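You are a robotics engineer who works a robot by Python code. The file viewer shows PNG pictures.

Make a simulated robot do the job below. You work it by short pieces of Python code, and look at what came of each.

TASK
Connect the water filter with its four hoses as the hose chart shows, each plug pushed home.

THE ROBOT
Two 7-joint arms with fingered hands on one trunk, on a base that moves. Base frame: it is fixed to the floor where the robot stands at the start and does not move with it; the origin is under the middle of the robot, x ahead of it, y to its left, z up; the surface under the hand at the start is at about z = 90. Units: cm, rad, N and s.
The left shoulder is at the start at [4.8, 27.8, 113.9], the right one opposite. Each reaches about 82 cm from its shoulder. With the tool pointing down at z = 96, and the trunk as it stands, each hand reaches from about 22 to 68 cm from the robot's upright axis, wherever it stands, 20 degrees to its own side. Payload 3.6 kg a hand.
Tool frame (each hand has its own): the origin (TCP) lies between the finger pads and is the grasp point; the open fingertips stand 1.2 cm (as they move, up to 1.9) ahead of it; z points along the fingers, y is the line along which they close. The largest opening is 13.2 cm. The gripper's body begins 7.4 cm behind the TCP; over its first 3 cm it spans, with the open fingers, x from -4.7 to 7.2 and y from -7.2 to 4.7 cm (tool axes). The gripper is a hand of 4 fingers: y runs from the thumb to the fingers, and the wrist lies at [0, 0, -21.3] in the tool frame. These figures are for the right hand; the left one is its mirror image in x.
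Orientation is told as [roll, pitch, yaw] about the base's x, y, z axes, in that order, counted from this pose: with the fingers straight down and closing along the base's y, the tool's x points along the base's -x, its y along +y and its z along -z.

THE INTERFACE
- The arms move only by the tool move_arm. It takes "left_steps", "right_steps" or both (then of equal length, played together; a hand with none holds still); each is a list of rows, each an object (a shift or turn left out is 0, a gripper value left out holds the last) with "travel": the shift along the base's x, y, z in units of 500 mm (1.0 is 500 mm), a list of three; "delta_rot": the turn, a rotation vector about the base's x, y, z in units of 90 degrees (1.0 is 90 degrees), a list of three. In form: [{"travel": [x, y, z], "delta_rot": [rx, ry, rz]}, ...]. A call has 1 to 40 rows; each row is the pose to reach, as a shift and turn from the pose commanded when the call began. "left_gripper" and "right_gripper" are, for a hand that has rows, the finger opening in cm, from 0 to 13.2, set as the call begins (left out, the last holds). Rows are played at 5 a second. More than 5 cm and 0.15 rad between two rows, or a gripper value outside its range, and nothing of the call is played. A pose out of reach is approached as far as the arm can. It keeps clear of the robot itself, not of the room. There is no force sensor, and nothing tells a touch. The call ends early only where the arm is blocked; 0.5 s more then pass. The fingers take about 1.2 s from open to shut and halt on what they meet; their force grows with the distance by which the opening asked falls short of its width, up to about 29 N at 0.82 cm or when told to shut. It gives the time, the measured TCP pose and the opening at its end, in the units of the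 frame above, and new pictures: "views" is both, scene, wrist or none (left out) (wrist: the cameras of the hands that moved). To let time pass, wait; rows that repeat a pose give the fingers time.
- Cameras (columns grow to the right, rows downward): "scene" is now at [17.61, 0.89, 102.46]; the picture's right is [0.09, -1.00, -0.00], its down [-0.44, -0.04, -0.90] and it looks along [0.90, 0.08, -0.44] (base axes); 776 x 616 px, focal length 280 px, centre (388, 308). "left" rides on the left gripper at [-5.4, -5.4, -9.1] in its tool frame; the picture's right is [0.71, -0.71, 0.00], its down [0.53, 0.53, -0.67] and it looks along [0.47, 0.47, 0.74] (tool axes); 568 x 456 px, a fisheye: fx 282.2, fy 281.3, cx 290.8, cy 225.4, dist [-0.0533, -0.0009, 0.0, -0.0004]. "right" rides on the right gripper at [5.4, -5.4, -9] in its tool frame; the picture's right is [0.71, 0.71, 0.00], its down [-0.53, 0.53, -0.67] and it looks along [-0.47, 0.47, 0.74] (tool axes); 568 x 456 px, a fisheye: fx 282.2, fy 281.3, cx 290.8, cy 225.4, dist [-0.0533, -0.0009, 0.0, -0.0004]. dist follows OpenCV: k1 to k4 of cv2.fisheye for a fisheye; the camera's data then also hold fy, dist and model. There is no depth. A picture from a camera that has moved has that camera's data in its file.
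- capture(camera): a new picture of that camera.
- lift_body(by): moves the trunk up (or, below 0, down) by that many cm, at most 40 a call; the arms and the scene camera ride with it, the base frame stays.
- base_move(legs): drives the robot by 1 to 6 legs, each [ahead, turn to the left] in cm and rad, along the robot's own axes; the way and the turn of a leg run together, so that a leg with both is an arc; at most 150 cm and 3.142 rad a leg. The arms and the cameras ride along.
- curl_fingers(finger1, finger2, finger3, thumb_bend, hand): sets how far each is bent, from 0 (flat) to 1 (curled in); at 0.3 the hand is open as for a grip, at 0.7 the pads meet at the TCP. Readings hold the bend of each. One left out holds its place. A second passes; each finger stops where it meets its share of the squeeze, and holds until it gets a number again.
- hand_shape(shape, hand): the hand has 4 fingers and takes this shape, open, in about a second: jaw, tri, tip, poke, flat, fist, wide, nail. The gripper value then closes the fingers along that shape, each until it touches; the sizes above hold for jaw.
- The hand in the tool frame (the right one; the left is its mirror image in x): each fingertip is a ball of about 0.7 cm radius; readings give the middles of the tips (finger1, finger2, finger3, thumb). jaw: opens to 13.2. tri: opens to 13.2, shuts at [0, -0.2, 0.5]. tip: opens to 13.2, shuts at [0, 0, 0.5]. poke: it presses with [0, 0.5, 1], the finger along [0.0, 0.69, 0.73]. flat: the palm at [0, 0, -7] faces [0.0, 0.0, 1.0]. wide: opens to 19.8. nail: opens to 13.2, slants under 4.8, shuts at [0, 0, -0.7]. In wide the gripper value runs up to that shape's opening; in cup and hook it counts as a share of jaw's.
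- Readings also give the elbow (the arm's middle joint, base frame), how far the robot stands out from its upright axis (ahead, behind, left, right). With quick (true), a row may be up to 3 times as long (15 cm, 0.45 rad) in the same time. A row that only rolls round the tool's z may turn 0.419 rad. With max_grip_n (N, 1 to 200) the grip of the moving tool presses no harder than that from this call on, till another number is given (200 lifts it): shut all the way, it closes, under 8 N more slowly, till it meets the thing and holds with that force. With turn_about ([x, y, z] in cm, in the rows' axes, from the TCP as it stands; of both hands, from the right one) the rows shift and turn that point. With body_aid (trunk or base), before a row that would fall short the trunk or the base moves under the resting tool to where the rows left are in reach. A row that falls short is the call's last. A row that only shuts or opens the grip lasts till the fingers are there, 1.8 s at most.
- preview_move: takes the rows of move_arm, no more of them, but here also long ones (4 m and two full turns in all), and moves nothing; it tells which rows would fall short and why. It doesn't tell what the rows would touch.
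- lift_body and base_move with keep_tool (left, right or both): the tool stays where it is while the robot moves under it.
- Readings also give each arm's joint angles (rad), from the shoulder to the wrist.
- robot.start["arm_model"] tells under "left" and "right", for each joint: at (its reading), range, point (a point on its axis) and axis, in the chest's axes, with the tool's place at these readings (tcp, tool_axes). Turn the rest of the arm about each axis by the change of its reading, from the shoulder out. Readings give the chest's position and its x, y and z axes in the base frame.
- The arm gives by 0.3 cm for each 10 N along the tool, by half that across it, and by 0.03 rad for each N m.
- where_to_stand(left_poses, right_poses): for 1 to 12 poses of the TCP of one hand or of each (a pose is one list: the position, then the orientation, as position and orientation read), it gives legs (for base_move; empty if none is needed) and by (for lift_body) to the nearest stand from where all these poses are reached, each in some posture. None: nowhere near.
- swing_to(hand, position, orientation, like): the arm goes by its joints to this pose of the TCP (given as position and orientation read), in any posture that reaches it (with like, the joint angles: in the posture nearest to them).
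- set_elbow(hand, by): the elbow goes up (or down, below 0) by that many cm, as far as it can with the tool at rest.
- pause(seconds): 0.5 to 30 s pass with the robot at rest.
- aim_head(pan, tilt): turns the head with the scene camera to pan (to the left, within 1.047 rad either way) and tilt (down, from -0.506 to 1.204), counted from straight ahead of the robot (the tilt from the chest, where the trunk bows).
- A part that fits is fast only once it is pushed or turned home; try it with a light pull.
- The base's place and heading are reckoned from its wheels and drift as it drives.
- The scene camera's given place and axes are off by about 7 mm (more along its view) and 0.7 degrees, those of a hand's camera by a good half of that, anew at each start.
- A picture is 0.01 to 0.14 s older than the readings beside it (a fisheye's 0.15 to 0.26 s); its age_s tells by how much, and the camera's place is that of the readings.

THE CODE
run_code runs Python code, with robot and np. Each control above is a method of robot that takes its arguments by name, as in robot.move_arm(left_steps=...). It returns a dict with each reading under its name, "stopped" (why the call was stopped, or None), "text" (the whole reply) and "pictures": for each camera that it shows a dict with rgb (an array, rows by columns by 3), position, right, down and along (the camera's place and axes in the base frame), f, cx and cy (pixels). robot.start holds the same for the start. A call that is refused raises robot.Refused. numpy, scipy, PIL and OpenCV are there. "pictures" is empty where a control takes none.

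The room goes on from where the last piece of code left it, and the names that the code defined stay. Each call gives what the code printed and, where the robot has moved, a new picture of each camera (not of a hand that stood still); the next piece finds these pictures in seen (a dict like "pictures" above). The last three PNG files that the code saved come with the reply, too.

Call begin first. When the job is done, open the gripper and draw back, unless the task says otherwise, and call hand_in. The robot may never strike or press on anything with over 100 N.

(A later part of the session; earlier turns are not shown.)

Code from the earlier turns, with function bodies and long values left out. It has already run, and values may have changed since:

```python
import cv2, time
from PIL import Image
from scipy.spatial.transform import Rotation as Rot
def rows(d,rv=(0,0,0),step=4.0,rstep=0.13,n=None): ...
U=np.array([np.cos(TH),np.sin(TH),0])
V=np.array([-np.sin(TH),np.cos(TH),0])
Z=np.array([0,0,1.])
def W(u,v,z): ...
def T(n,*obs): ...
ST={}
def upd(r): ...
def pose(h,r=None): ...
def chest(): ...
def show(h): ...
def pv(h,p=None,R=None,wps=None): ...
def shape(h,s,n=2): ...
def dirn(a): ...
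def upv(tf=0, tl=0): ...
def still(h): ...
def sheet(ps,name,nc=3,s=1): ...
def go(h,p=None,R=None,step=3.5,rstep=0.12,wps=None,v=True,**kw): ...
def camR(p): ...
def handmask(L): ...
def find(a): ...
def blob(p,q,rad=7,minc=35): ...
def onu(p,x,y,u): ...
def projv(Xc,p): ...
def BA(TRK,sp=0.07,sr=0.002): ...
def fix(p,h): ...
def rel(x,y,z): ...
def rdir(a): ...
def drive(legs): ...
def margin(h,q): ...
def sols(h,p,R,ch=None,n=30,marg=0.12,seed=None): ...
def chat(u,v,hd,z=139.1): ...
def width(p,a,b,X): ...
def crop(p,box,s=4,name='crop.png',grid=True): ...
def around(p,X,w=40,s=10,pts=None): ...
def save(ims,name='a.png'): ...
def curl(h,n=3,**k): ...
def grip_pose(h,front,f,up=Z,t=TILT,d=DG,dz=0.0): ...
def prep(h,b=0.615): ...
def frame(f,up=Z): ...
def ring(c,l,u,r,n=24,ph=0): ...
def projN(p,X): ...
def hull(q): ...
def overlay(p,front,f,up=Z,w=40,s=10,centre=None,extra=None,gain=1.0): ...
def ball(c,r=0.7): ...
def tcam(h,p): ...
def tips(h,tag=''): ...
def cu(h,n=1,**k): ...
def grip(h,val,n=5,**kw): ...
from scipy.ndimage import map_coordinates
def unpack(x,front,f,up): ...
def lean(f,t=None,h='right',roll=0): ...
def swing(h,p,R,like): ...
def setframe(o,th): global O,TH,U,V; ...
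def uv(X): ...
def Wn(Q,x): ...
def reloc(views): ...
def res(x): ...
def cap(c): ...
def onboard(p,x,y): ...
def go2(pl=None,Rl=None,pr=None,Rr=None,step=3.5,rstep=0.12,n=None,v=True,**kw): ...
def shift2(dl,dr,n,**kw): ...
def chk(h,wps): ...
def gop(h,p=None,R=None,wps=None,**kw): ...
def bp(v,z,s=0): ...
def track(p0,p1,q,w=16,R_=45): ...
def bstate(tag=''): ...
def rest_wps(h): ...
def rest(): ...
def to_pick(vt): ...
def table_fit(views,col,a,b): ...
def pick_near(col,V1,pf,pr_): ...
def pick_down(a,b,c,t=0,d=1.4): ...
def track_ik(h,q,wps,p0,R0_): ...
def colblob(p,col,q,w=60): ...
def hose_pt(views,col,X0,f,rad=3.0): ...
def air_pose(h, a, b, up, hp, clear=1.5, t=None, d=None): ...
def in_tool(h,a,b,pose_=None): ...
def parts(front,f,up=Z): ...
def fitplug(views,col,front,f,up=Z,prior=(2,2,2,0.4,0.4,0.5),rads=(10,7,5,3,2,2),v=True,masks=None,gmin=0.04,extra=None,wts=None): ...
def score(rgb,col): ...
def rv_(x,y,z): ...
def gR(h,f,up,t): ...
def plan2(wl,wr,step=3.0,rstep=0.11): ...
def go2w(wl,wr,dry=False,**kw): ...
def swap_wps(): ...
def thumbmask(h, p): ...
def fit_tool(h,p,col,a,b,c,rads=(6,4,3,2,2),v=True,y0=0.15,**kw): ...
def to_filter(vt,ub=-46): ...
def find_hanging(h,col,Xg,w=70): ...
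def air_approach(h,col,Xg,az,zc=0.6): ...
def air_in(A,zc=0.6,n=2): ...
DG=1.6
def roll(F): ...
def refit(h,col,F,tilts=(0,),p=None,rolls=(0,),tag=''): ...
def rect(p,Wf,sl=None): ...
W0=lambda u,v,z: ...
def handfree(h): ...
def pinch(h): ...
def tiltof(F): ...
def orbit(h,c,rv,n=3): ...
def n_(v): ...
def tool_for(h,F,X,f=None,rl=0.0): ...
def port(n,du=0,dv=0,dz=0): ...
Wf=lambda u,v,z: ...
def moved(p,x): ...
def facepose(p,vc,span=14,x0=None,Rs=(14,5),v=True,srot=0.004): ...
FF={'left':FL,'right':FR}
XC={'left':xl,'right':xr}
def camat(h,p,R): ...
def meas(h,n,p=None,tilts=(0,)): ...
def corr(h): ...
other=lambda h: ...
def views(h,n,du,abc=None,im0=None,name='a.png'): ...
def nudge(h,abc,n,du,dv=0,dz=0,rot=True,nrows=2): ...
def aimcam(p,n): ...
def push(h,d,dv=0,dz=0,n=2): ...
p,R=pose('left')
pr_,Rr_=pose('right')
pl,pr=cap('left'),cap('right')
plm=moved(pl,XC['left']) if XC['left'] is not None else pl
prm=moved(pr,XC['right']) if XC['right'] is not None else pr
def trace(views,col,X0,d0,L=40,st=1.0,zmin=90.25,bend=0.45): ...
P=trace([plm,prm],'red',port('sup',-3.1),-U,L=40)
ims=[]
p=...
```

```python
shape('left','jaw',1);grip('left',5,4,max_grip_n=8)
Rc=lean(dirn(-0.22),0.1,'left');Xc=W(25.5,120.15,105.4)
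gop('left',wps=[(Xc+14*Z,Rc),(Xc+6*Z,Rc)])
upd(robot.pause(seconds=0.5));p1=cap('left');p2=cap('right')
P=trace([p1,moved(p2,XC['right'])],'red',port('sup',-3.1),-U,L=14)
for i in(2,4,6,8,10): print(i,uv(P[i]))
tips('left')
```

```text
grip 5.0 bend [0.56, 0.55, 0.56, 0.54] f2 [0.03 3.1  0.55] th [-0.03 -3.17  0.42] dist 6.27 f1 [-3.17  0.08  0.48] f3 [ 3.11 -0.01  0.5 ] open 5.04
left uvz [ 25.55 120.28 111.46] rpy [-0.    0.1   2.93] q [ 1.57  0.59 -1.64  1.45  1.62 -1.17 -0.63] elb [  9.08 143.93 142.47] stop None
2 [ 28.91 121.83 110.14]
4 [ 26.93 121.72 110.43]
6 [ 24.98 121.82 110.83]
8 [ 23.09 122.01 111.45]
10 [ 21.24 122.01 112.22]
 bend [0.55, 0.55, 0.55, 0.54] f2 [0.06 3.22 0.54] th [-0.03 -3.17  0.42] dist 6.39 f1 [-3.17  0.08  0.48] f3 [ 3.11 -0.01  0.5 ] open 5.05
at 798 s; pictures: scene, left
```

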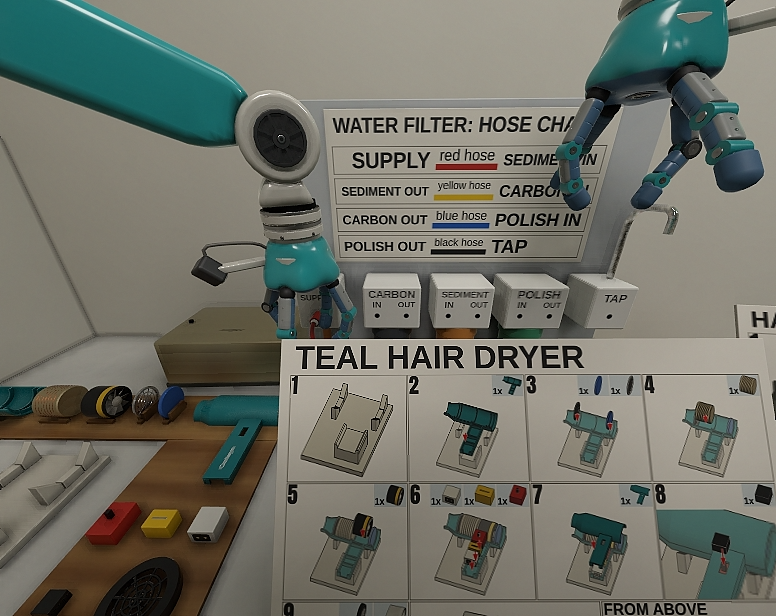

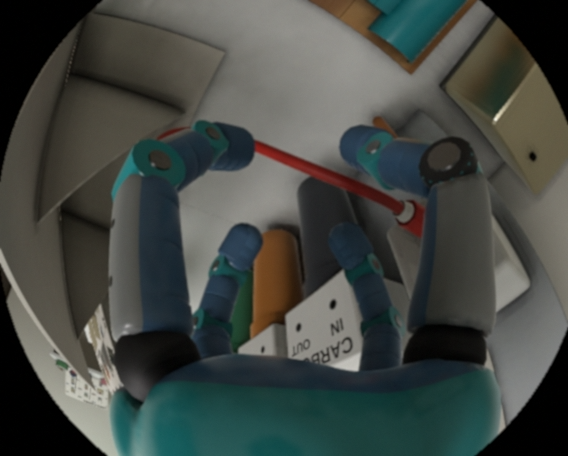

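```python
gop('left',Xc,Rc,step=1.5);p1=still('left')
grip('left',0.2,8,max_grip_n=8);p2=still('left')
save([p1['rgb'],p2['rgb']])
```

```text
left uvz [ 25.34 120.19 105.37] rpy [0.01 0.1  2.92] q [ 1.48  0.53 -1.7   1.39  1.56 -1.07 -0.64] elb [  9.05 143.   139.06] stop None
grip 0.2 bend [0.69, 0.7, 0.69, 0.7] f2 [0.   0.6  0.52] th [ 0.03 -0.54  0.66] dist 1.15 f1 [-0.6   0.04  0.68] f3 [0.59 0.06 0.61] open 0.01
at 805 s; pictures: scene, left, a.png
```

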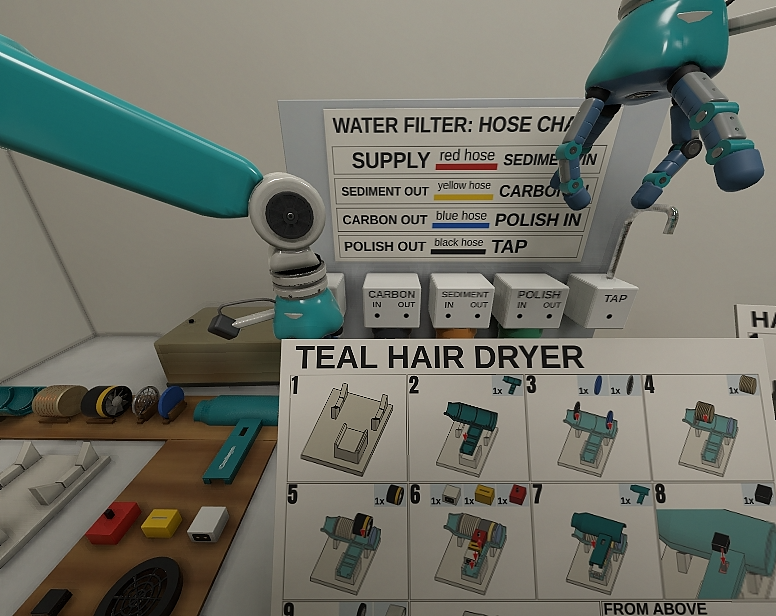

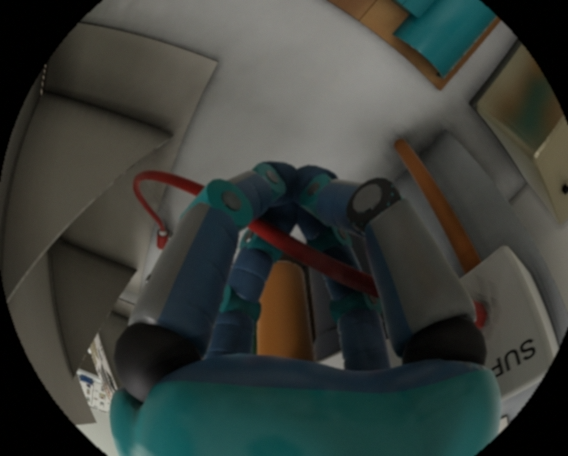

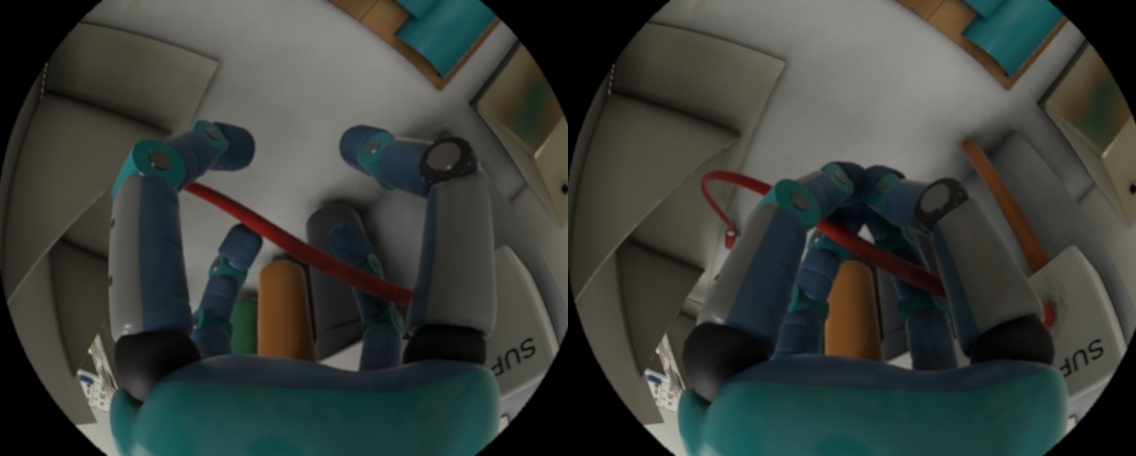

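```python
def cageR(yaw,side,t=0.1): return Rot.from_rotvec(-U*side).as_matrix()@lean(dirn(yaw),t,'left')
print(cageR(0,0.5)[:,2]@V)
gop('left',wps=[(W(24.3,119,108.5),cageR(-0.15,0.03)),(W(23.5,117.5,112),cageR(-0.05,0.1)),(W(23.3,116,116),cageR(0.05,0.2))],step=1.2)
upd(robot.pause(seconds=0.8));p2=cap('right');Image.fromarray(p2['rgb']).save('a.png')
```

```text
-0.4770304078518429
left uvz [ 23.56 116.31 115.68] rpy [0.19 0.09 3.22] q [ 1.61  0.65 -1.57  1.59  1.67 -1.1  -0.28] elb [  8.47 145.59 144.03] stop None
at 811 s; pictures: scene, left, a.png
```

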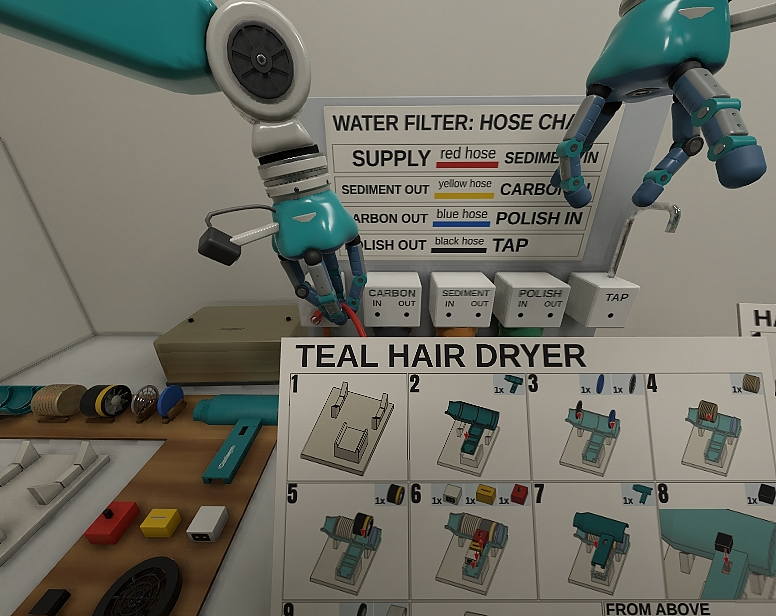

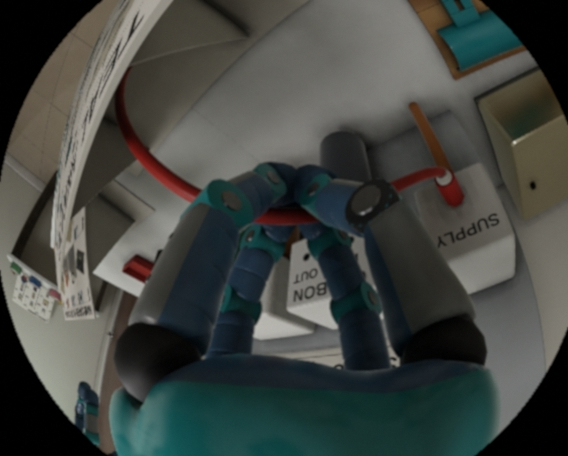

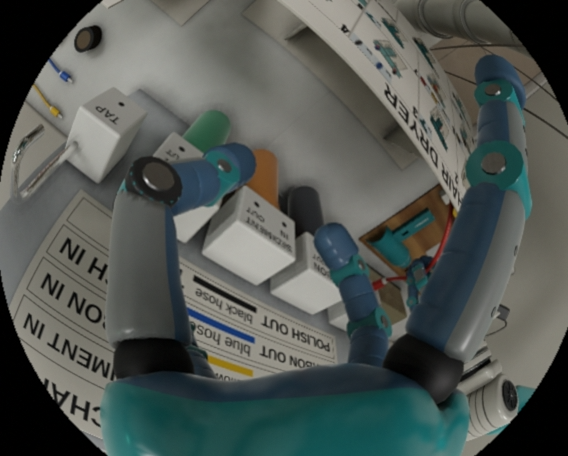

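```python
C0=port('sup',-3.6)
p,R=pose('left');d=n_(C0-p)
upd(robot.move_arm(left_steps=rows(1.6*d,n=2)));upd(robot.pause(seconds=0.5));show('left')
S0=cap('scene');p1=cap('left')
def chordR(X,extra=0.0):
    # passage (diagonal between finger3 and thumb) points at the port
    d=n_(C0-X);z=n_(-Z-d*(-Z@d));side=np.cross(z,d)
    z,d=Rot.from_rotvec(side*extra).apply([z,d])
    x=n_(d+side);y=np.cross(z,x)
    if y@d>0: x=n_(d-side);y=np.cross(z,x)
    return np.c_[x,y,z]
X=pose('left')[0];R2=chordR(X);print(R2.T@U,R2.T@V,R2.T@Z, Rot.from_matrix(R2@pose('left')[1].T).magnitude())
print(pv('left',X,R2))
print(track_ik('left',np.array(ST['left_joint angles']),[(X,R2),(W(22,111,126),chordR(W(22,111,126)))],*pose('left')))
Image.fromarray(p1['rgb']).save('a.png')
```

```text
left uvz [ 24.45 116.83 114.93] rpy [0.2  0.09 3.22] q [ 1.58  0.65 -1.56  1.55  1.67 -1.09 -0.32] elb [  8.77 145.44 143.21] stop None
[ 0.91  0.01 -0.41] [-0.15 -0.93 -0.35] [-0.38  0.38 -0.85] 0.5615145636159286
every row is in reach
left fingertips at the last pose, as now bent (base frame): [[90.2, 74.8, 114.6], [90.6, 74.0, 114.8], [91.2, 74.2, 114.2], [90.9, 74.9, 114.2]]
(array([ 1.48,  0.51, -1.23,  1.02,  2.39, -1.48, -0.69]), np.float64(0.4678606294533356), np.float64(0.0004717064023239224))
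at 814 s; pictures: scene, left, a.png
```

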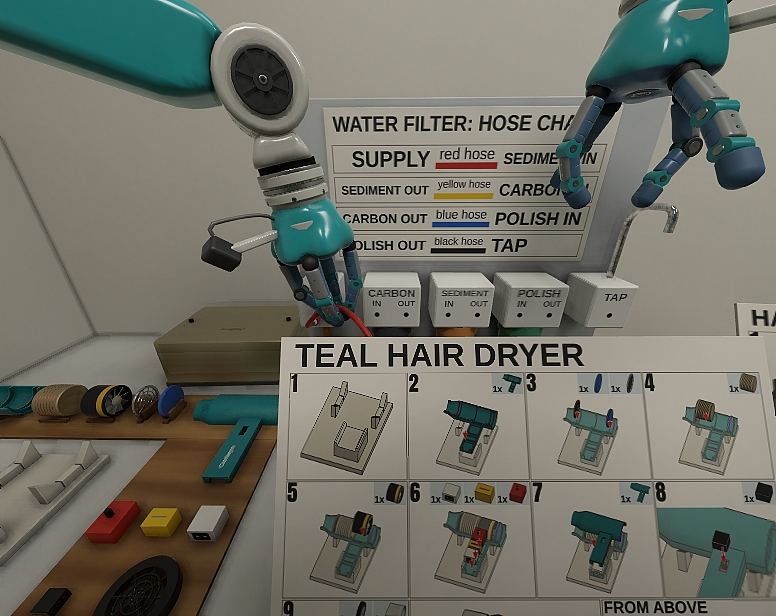

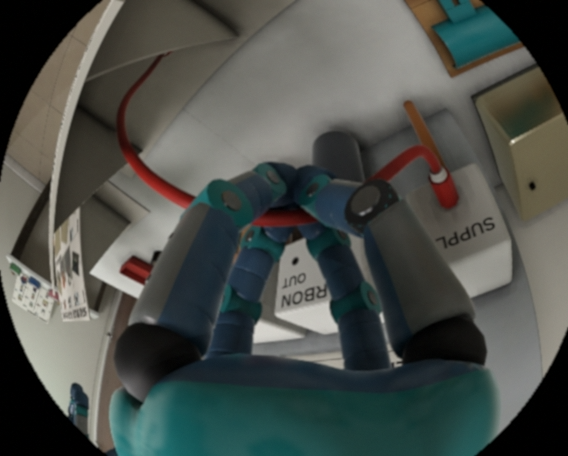

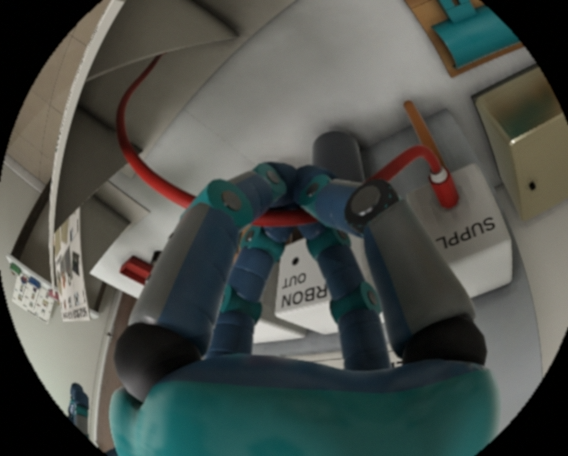

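```python
ims=[]
for X in [W(25,116,114.6),W(25.3,114.3,115.6),W(25.5,112.8,117),W(25.5,111.3,118.5)]:
    gop('left',X,chordR(X,0.0),step=1.0,v=False);upd(robot.pause(seconds=0.5))
    e=uv(pose('left')[0])-uv(X);print('lag',e.round(2).tolist(),'chord %.1f'%np.linalg.norm(X-C0));ims.append(cv2.resize(cap('left')['rgb'],None,fx=0.62,fy=0.62))
    if e@n_(uv(C0)-uv(X))>0.45: break
save(ims);Image.fromarray(cap('right')['rgb']).save('b.png')
```

```text
lag [-0.2, -0.06, -0.06] chord 9.2
lag [0.23, 0.03, 0.23] chord 10.7
lag [0.07, 0.13, -0.15] chord 12.5
lag [-0.01, 0.17, -0.11] chord 14.5
at 824 s; pictures: scene, left, a.png, b.png
```

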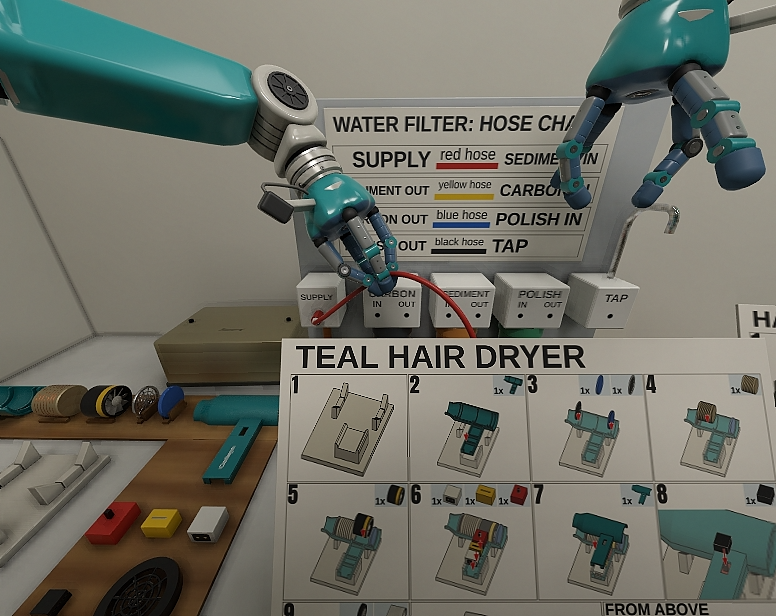

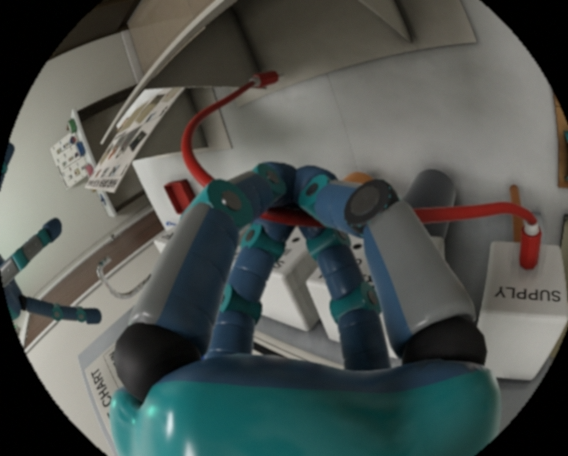

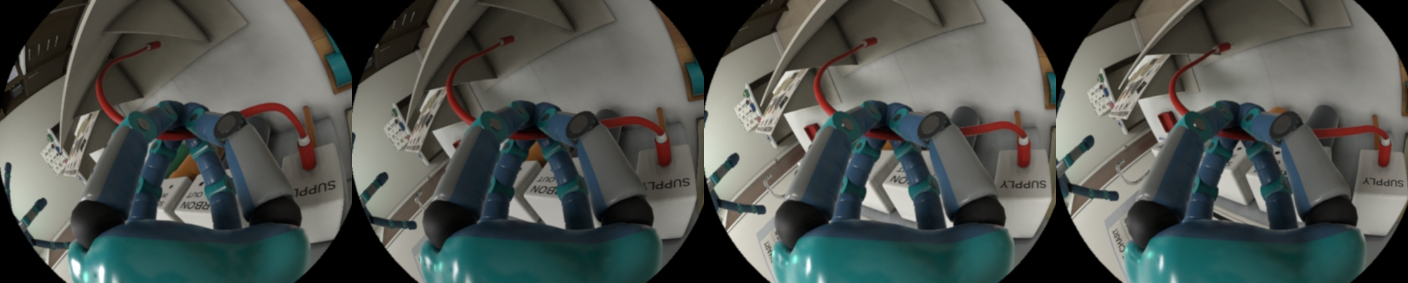

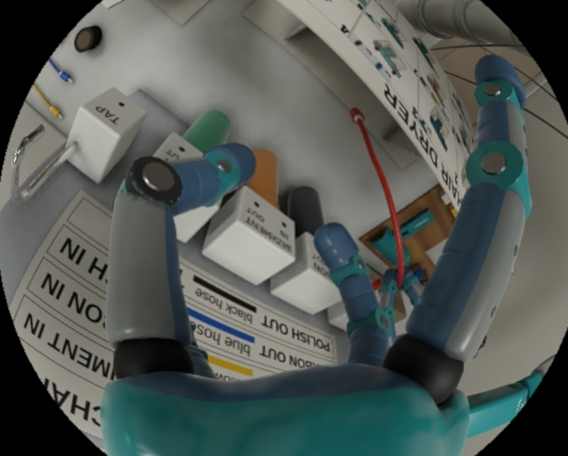

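```python
gop('right',W(21,82,131),lean(dirn(0.3),0.15),v=False)
for X in [W(25.5,110,120.2),W(25.5,109,122),W(25.5,108,124),W(25.5,107.3,125.5)]:
    gop('left',X,chordR(X,0.0),step=1.0,v=False);upd(robot.pause(seconds=0.5))
    e=uv(pose('left')[0])-uv(X);print('lag',e.round(2).tolist(),'chord %.1f'%np.linalg.norm(X-C0))
    if e@n_(uv(C0)-uv(X))>0.45: break
upd(robot.pause(seconds=1));show('left')
```

```text
lag [-0.07, 0.04, -0.1] chord 16.4
lag [0.1, 0.02, -0.22] chord 18.3
lag [0.05, -0.17, 0.1] chord 20.3
lag [-0.05, 0.08, -0.04] chord 21.9
left uvz [ 25.45 107.38 125.47] rpy [ 0.62 -0.52  3.43] q [ 1.52  0.51 -1.26  1.11  2.28 -1.19 -0.36] elb [  9.46 142.02 140.52] stop None
at 834 s; pictures: scene, right, left
```

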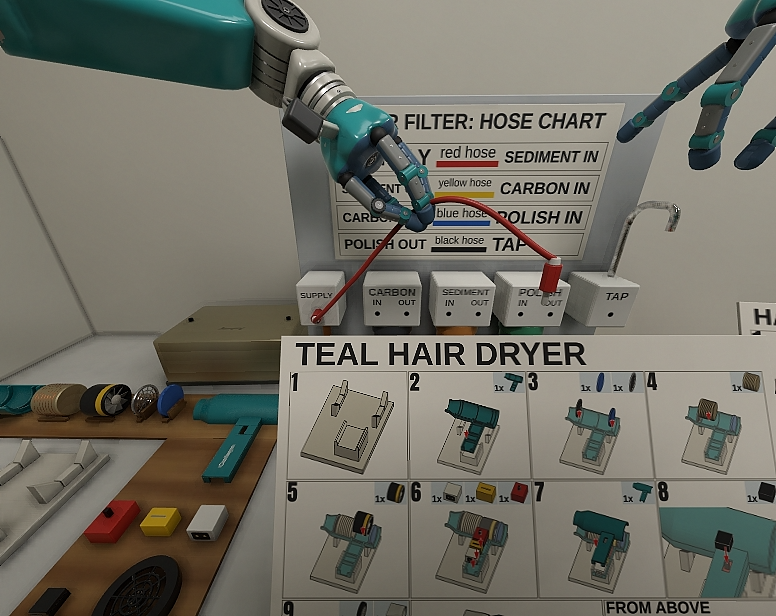

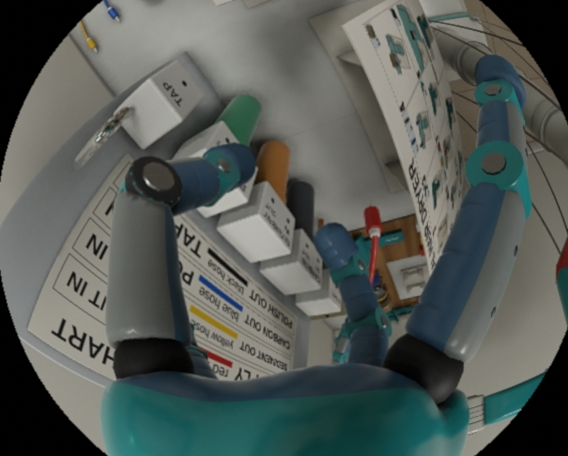

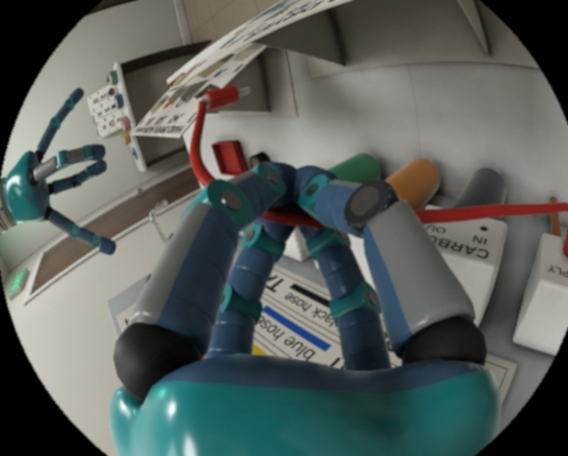

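```python
upd(robot.pause(seconds=1))
s_,pl,pr=cap('scene'),cap('left'),cap('right')
XC['scene']=facepose(s_,98,span=24,Rs=(14,6));sm=moved(s_,XC['scene'])
X_=T('plug',(sm,551,277),(pl,222,97),(pr,373,222))
save([around(sm,X_,40,6),around(pl,X_,40,6),around(pr,X_,40,6)])
a,b,c=fitplug([sm,pl,pr],'red',X_-1.3*Z,-Z,-V,gmin=0.02)
print(uv(a),[b@U,b@V,b[2]],[c@U,c@V,c[2]])
save([overlay(H,a,b,c,centre=a-1.3*b,w=30,s=8) for H in(sm,pl,pr)],'b.png')
```

```text
face n 271 inl 271 med 0.11 shift uvz [-0.131, -0.018, 0.012] rot [-0.0009, 0.0003, 0.0068]
plug [ 19.99  95.11 120.32] [0.11, 0.14, 0.11]
fit n [45 61 47] med 0.34 collar -0.03 dx [-0.04 -0.01  0.13  0.01  0.   -0.31]
[ 19.96  95.1  119.15] [np.float64(0.004126765352740866), np.float64(0.00857632637760817), np.float64(-0.9999547071910748)] [np.float64(0.30486703691954453), np.float64(-0.9523698552791235), np.float64(-0.006910032960719434)]
at 835 s; pictures: scene, a.png, b.png
```

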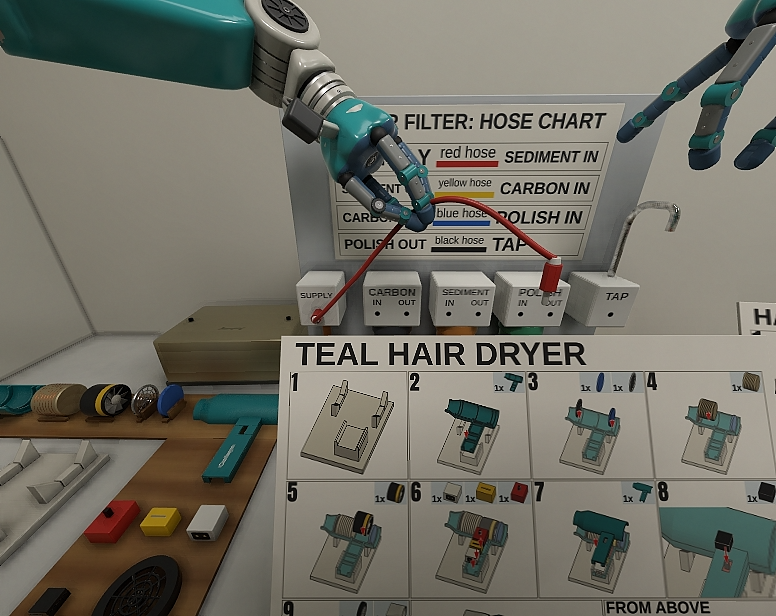

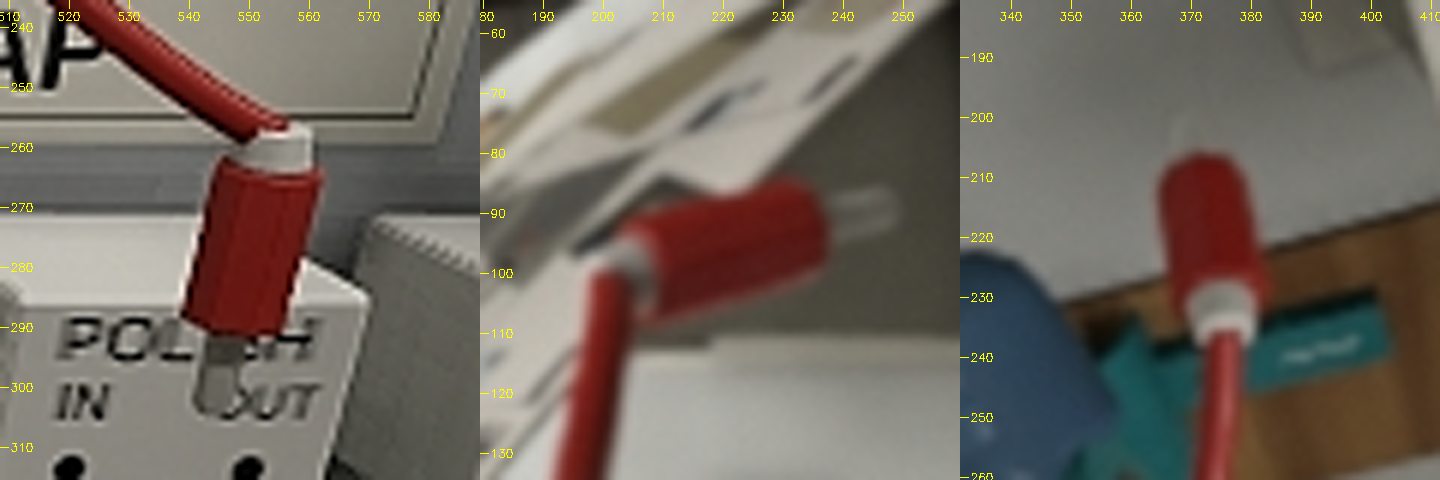

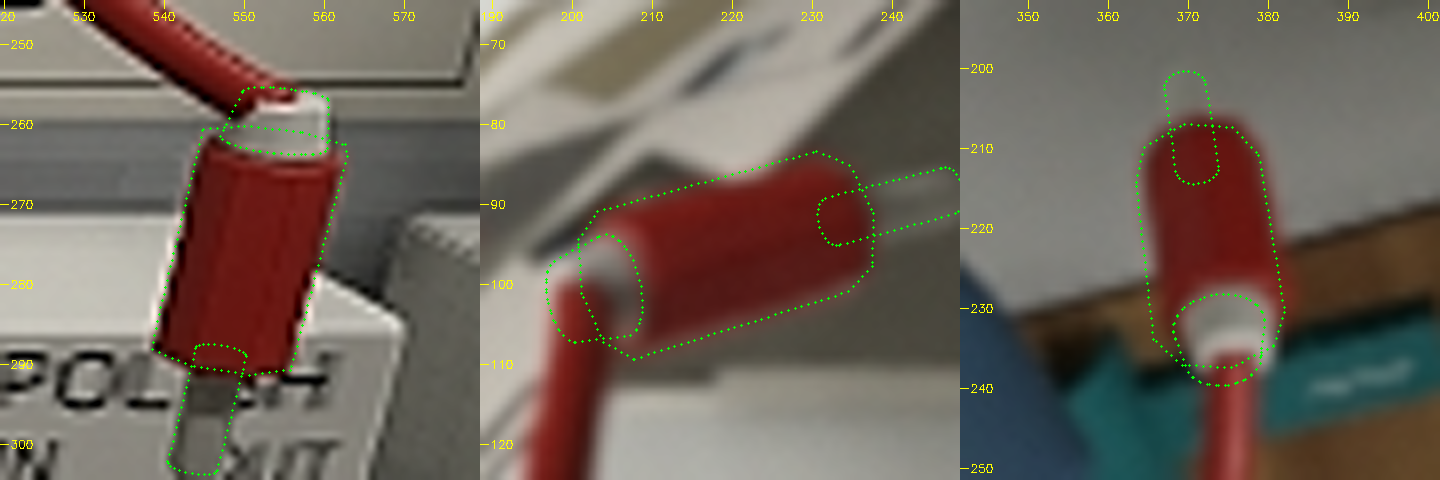

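```python
TILT=np.radians(40)
def flat_up(b,c,up0):
    f,l,u=frame(b,c);ang=np.arctan2(up0@l,up0@u);k=np.round(ang/(np.pi/4))*np.pi/4
    return np.cos(k)*u+np.sin(k)*l
up=flat_up(b,c,dirn(-1.3));print(np.arctan2(up@V,up@U))
p_,R_=grip_pose('right',a,b,up,t=TILT,d=1.6)
grip('right',3.2,3)
gop('right',wps=[(p_+9*up+3*Z,R_),(p_+6*up,R_)],step=2.5);upd(robot.pause(seconds=0.6))
s_,pl,pr=cap('scene'),cap('left'),cap('right');sm=moved(s_,XC['scene'])
a,b,c=fitplug([sm,pl,pr],'red',a,b,c,rads=(7,5,4,3,2,2),gmin=0.02,wts=[0.5,0.5,1])
print(uv(a),[b@U,b@V,b[2]],np.arctan2(c@V,c@U))
save([overlay(H,a,b,c,centre=a-1.3*b,w=40,s=6) for H in(sm,pl,pr)],'b.png')
```

```text
-1.2609898672480182
grip 3.2 bend [0.06, 0.61, 0.06, 0.61] f2 [0.02 2.17 0.51] th [-0.02 -2.34  0.5 ] dist 4.51 f1 [ 9.49  0.04 -0.77] f3 [-9.61  0.01 -0.93] open 3.17
right uvz [ 21.91  89.22 121.1 ] rpy [ 0.01  0.88 -1.26] q [ 1.28  1.14 -1.34  1.45  2.53 -1.24  0.03] elb [  1.44  60.46 139.82] stop None
fit n [46 62 87] med 0.10 collar -0.13 dx [-0.14  0.02  0.16 -0.01  0.    0.09]
[ 19.83  95.07 119.31] [np.float64(0.010124135057594193), np.float64(0.0032531305691373517), np.float64(-0.9999434579169144)] -1.3526013863434252
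at 841 s; pictures: scene, right, b.png
```

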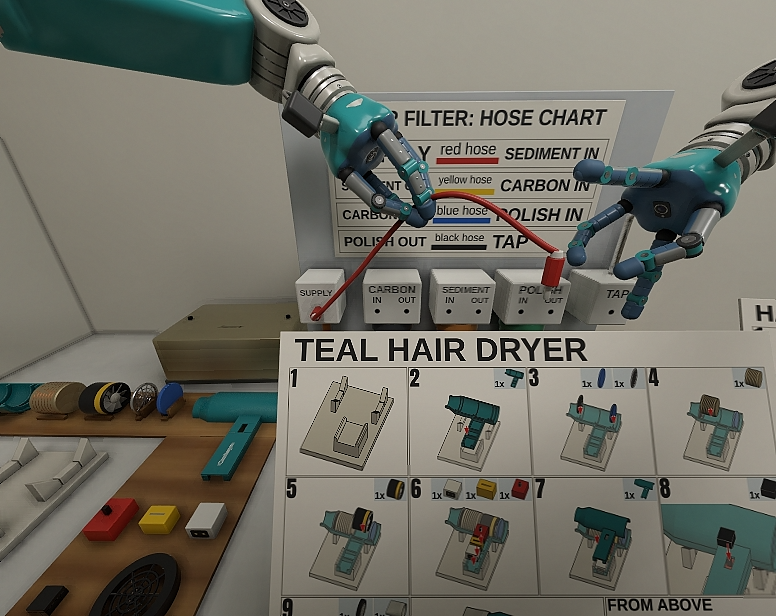

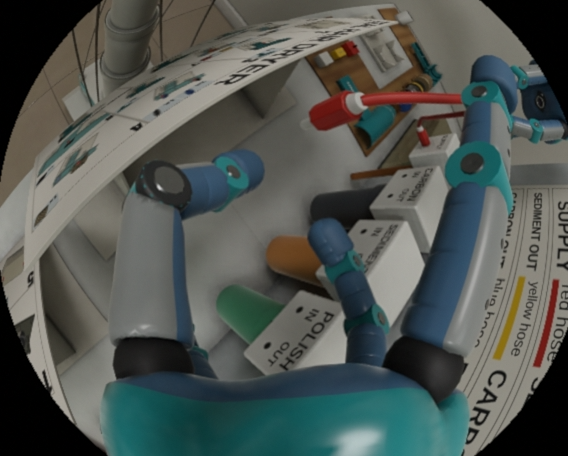

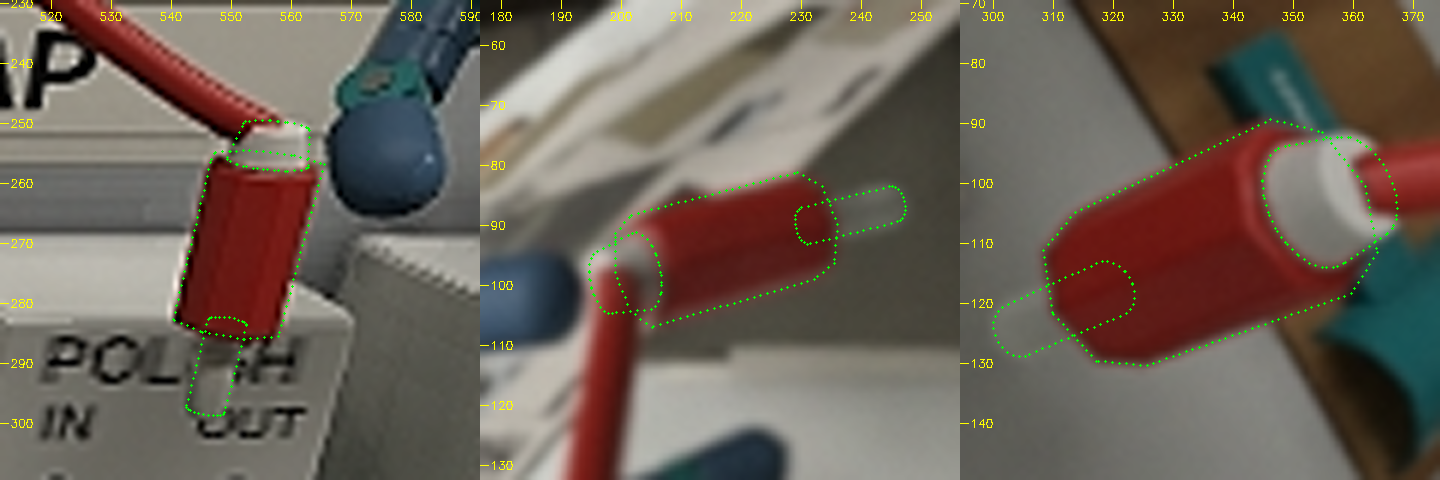

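```python
def air_in2(h,col,a,b,c,up0,zc=0.55,n=2,t=None,others=('scene',),tol=0.11):
    t=TILT if t is None else t
    up=flat_up(b,c,up0);p_,R_=grip_pose(h,a,b,up,t=t,d=DG);dz=zc-0.5;y=R_[:,1]
    gop(h,p_+1.5*up-0.1*y,R_,step=1.5,v=False)
    go(h,p_+dz*up-0.1*y,R_,step=0.7,v=False)
    for i in range(n+1):
        upd(robot.pause(seconds=0.6));l_=cap(h);vs=[l_]+[cap(o) for o in others]
        a,b,c=fitplug(vs,col,a,b,c,rads=(9,7,5,4,3,2),wts=[1]+[0.3]*len(others),gmin=0.02)
        aT,bT=in_tool(h,a,b);t_,R=pose(h);want=np.array([0,0.1,0.5])+dz*np.array([-bT[2]*np.sign(bT[0]),0,abs(bT[0])])+DG*bT;err=aT-want
        F=(R.T@(a-t_),R.T@b,R.T@c);print('err',err,'roll',roll(F))
        if np.linalg.norm(err*[1,0.6,1])<tol or i==n: break
        upd(robot.move_arm(**{h+'_steps':rows(R@err*0.75,n=2)}))
    save([overlay(H,a,b,c,centre=a-1.3*b,s=6,w=45) for H in vs],'b.png');return a,b,c,F
a,b,c,FR=air_in2('right','red',a,b,c,dirn(-1.35),others=('left',))
```

```text
fit n [112  61] med 0.12 collar -0.15 dx [-0.01 -0.14  0.01 -0.01 -0.   -0.  ]
right front [-1.31  0.2   1.38] d 1.57 axis at pinch [-0.1   0.21  0.38] tilt 39.6 yaw -0.3
err [-0.11  0.11 -0.17] roll 0.0
fit n [111  61] med 0.13 collar -0.18 dx [-0.05  0.16  0.05 -0.   -0.   -0.02]
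right front [-1.14 -0.07  1.65] d 1.62 axis at pinch [ 0.1  -0.06  0.62] tilt 39.5 yaw -0.4
err [ 0.06 -0.16  0.09] roll 1.1
fit n [113  62] med 0.13 collar -0.20 dx [ 0.03  0.11  0.09  0.   -0.    0.01]
right front [-1.01  0.14  1.76] d 1.58 axis at pinch [0.21 0.15 0.75] tilt 39.6 yaw -0.4
err [0.19 0.05 0.2 ] roll 0.3
at 846 s; pictures: scene, right, b.png
```

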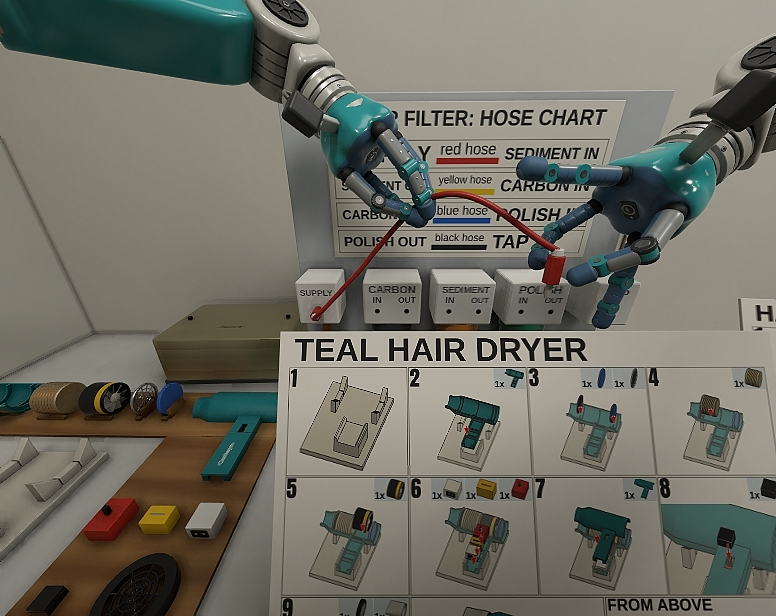

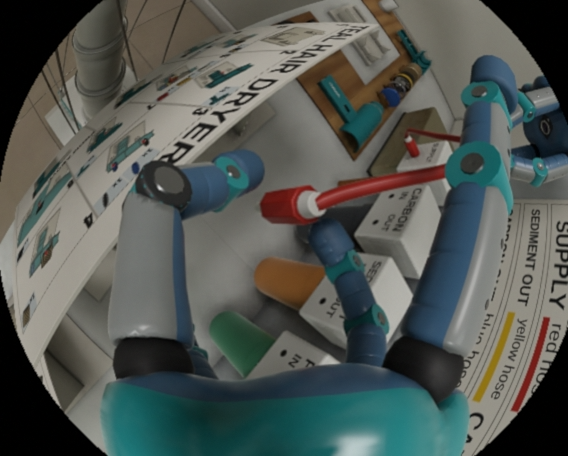

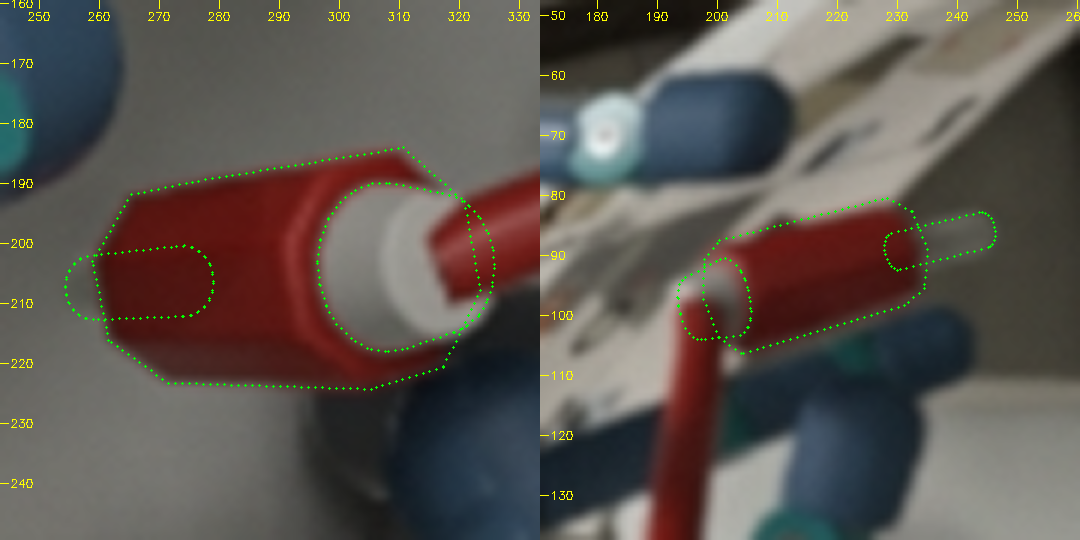

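```python
def own_fit(h,col,F,p=None,rads=(9,7,5,4,3,2),masks=None):
    p=cap(h) if p is None else p
    F=fitplug([tcam(h,p)],col,*F,rads=rads,gmin=0.02,v=False,prior=(0.5,0.5,0.5,0.05,0.05,0.3),masks=masks)
    own_fit.im=overlay(tcam(h,p),*F,centre=np.array([0,0.1,0.5]),s=4,w=52,gain=1.3);return F
def centre_on(h,col,F,off=0.06,n=7,tol=0.06):
    for i in range(n+1):
        F=own_fit(h,col,F);aT,bT=F[:2];upT=n_([-bT[2]*np.sign(bT[0]),0,abs(bT[0])])
        err=aT-(np.array([0,0.1,0.5])+off*upT+DG*bT);print('up %.2f along %.2f y %.2f roll %.1f n %d'%(err@upT,err@bT,err[1],roll(F),len(fitplug.ob)))
        if (abs(err@upT)<tol and abs(err@bT)<0.2 and abs(err[1])<0.35) or i==n: break
        upd(robot.move_arm(**{h+'_steps':rows(pose(h)[1]@(err*[1,0.5,1])*0.7,n=1)}));upd(robot.pause(seconds=0.5))
    return F
FR=centre_on('right','red',FR)
save([own_fit.im])
```

```text
up 0.13 along -0.09 y 0.13 roll 1.2 n 111
up 0.05 along -0.04 y 0.08 roll 2.3 n 111
at 847 s; pictures: scene, a.png
```

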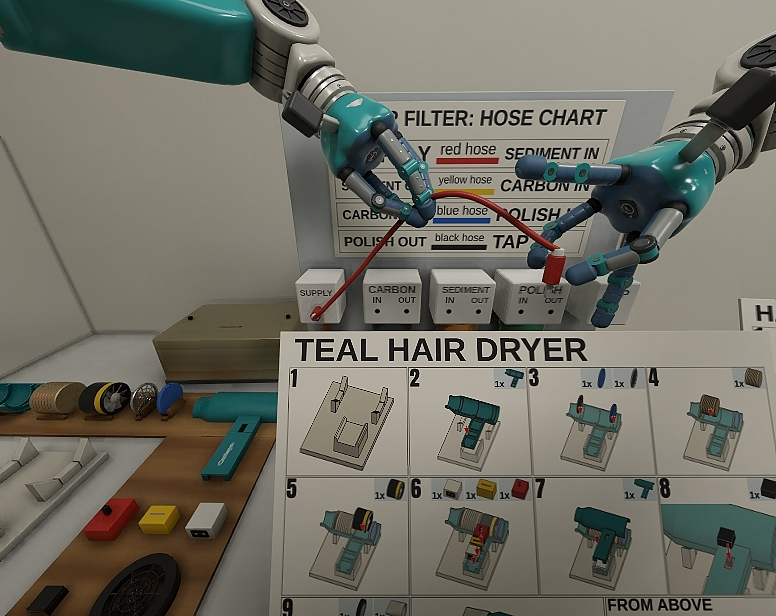

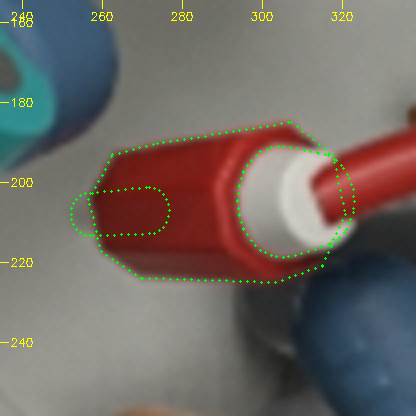

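```python
grip('right',0.5,8,max_grip_n=5);grip('right',0.5,3,max_grip_n=15)
FF['right']=refit('right','red',FR,rolls=(0,))
i1=refit.im
assert abs(FF['right'][0][2]-1.55)<0.35
X=W(25.3,109,122.5);gop('left',X,chordR(X),step=1.5,v=False)
grip('left',5,4)
p,R=pose('left')
gop('left',wps=[(p-5*R[:,2],R),(W(23,121,128),lean(dirn(-0.3),0.2,'left'))],step=3)
FF['right']=refit('right','red',FF['right']);save([i1,refit.im])
```

```text
grip 0.5 bend [0.22, 0.66, 0.23, 0.67] f2 [-0.01  1.31  0.55] th [-0.01 -1.08  0.52] dist 2.39 f1 [ 8.09 -0.01  0.05] f3 [-7.89 -0.04  0.16] open 1.23
grip 0.5 bend [0.27, 0.67, 0.27, 0.67] f2 [-0.01  1.31  0.55] th [ 0.03 -0.99  0.48] dist 2.30 f1 [7.53 0.06 0.34] f3 [-7.59  0.05  0.31] open 1.2
 n 77 cost 0.031 roll 0.2 right front [-1.16  0.23  1.48] d 1.51 axis at pinch [0.02 0.26 0.53] tilt 38.8 yaw -0.9
grip 5.0 bend [0.55, 0.55, 0.55, 0.55] f2 [0.05 3.16 0.48] th [-0.05 -3.11  0.59] dist 6.27 f1 [-3.03  0.07  0.46] f3 [ 3.1  -0.04  0.54] open 4.88
left uvz [ 22.88 120.93 128.21] rpy [0.   0.2  2.84] q [ 1.77  0.82 -1.43  1.7   1.73 -1.38 -0.64] elb [  6.26 148.73 150.29] stop None
 n 73 cost 0.031 roll -3.5 right front [-1.13  0.24  1.44] d 1.47 axis at pinch [0.01 0.25 0.52] tilt 38.9 yaw -0.3
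at 856 s; pictures: scene, right, left, a.png
```

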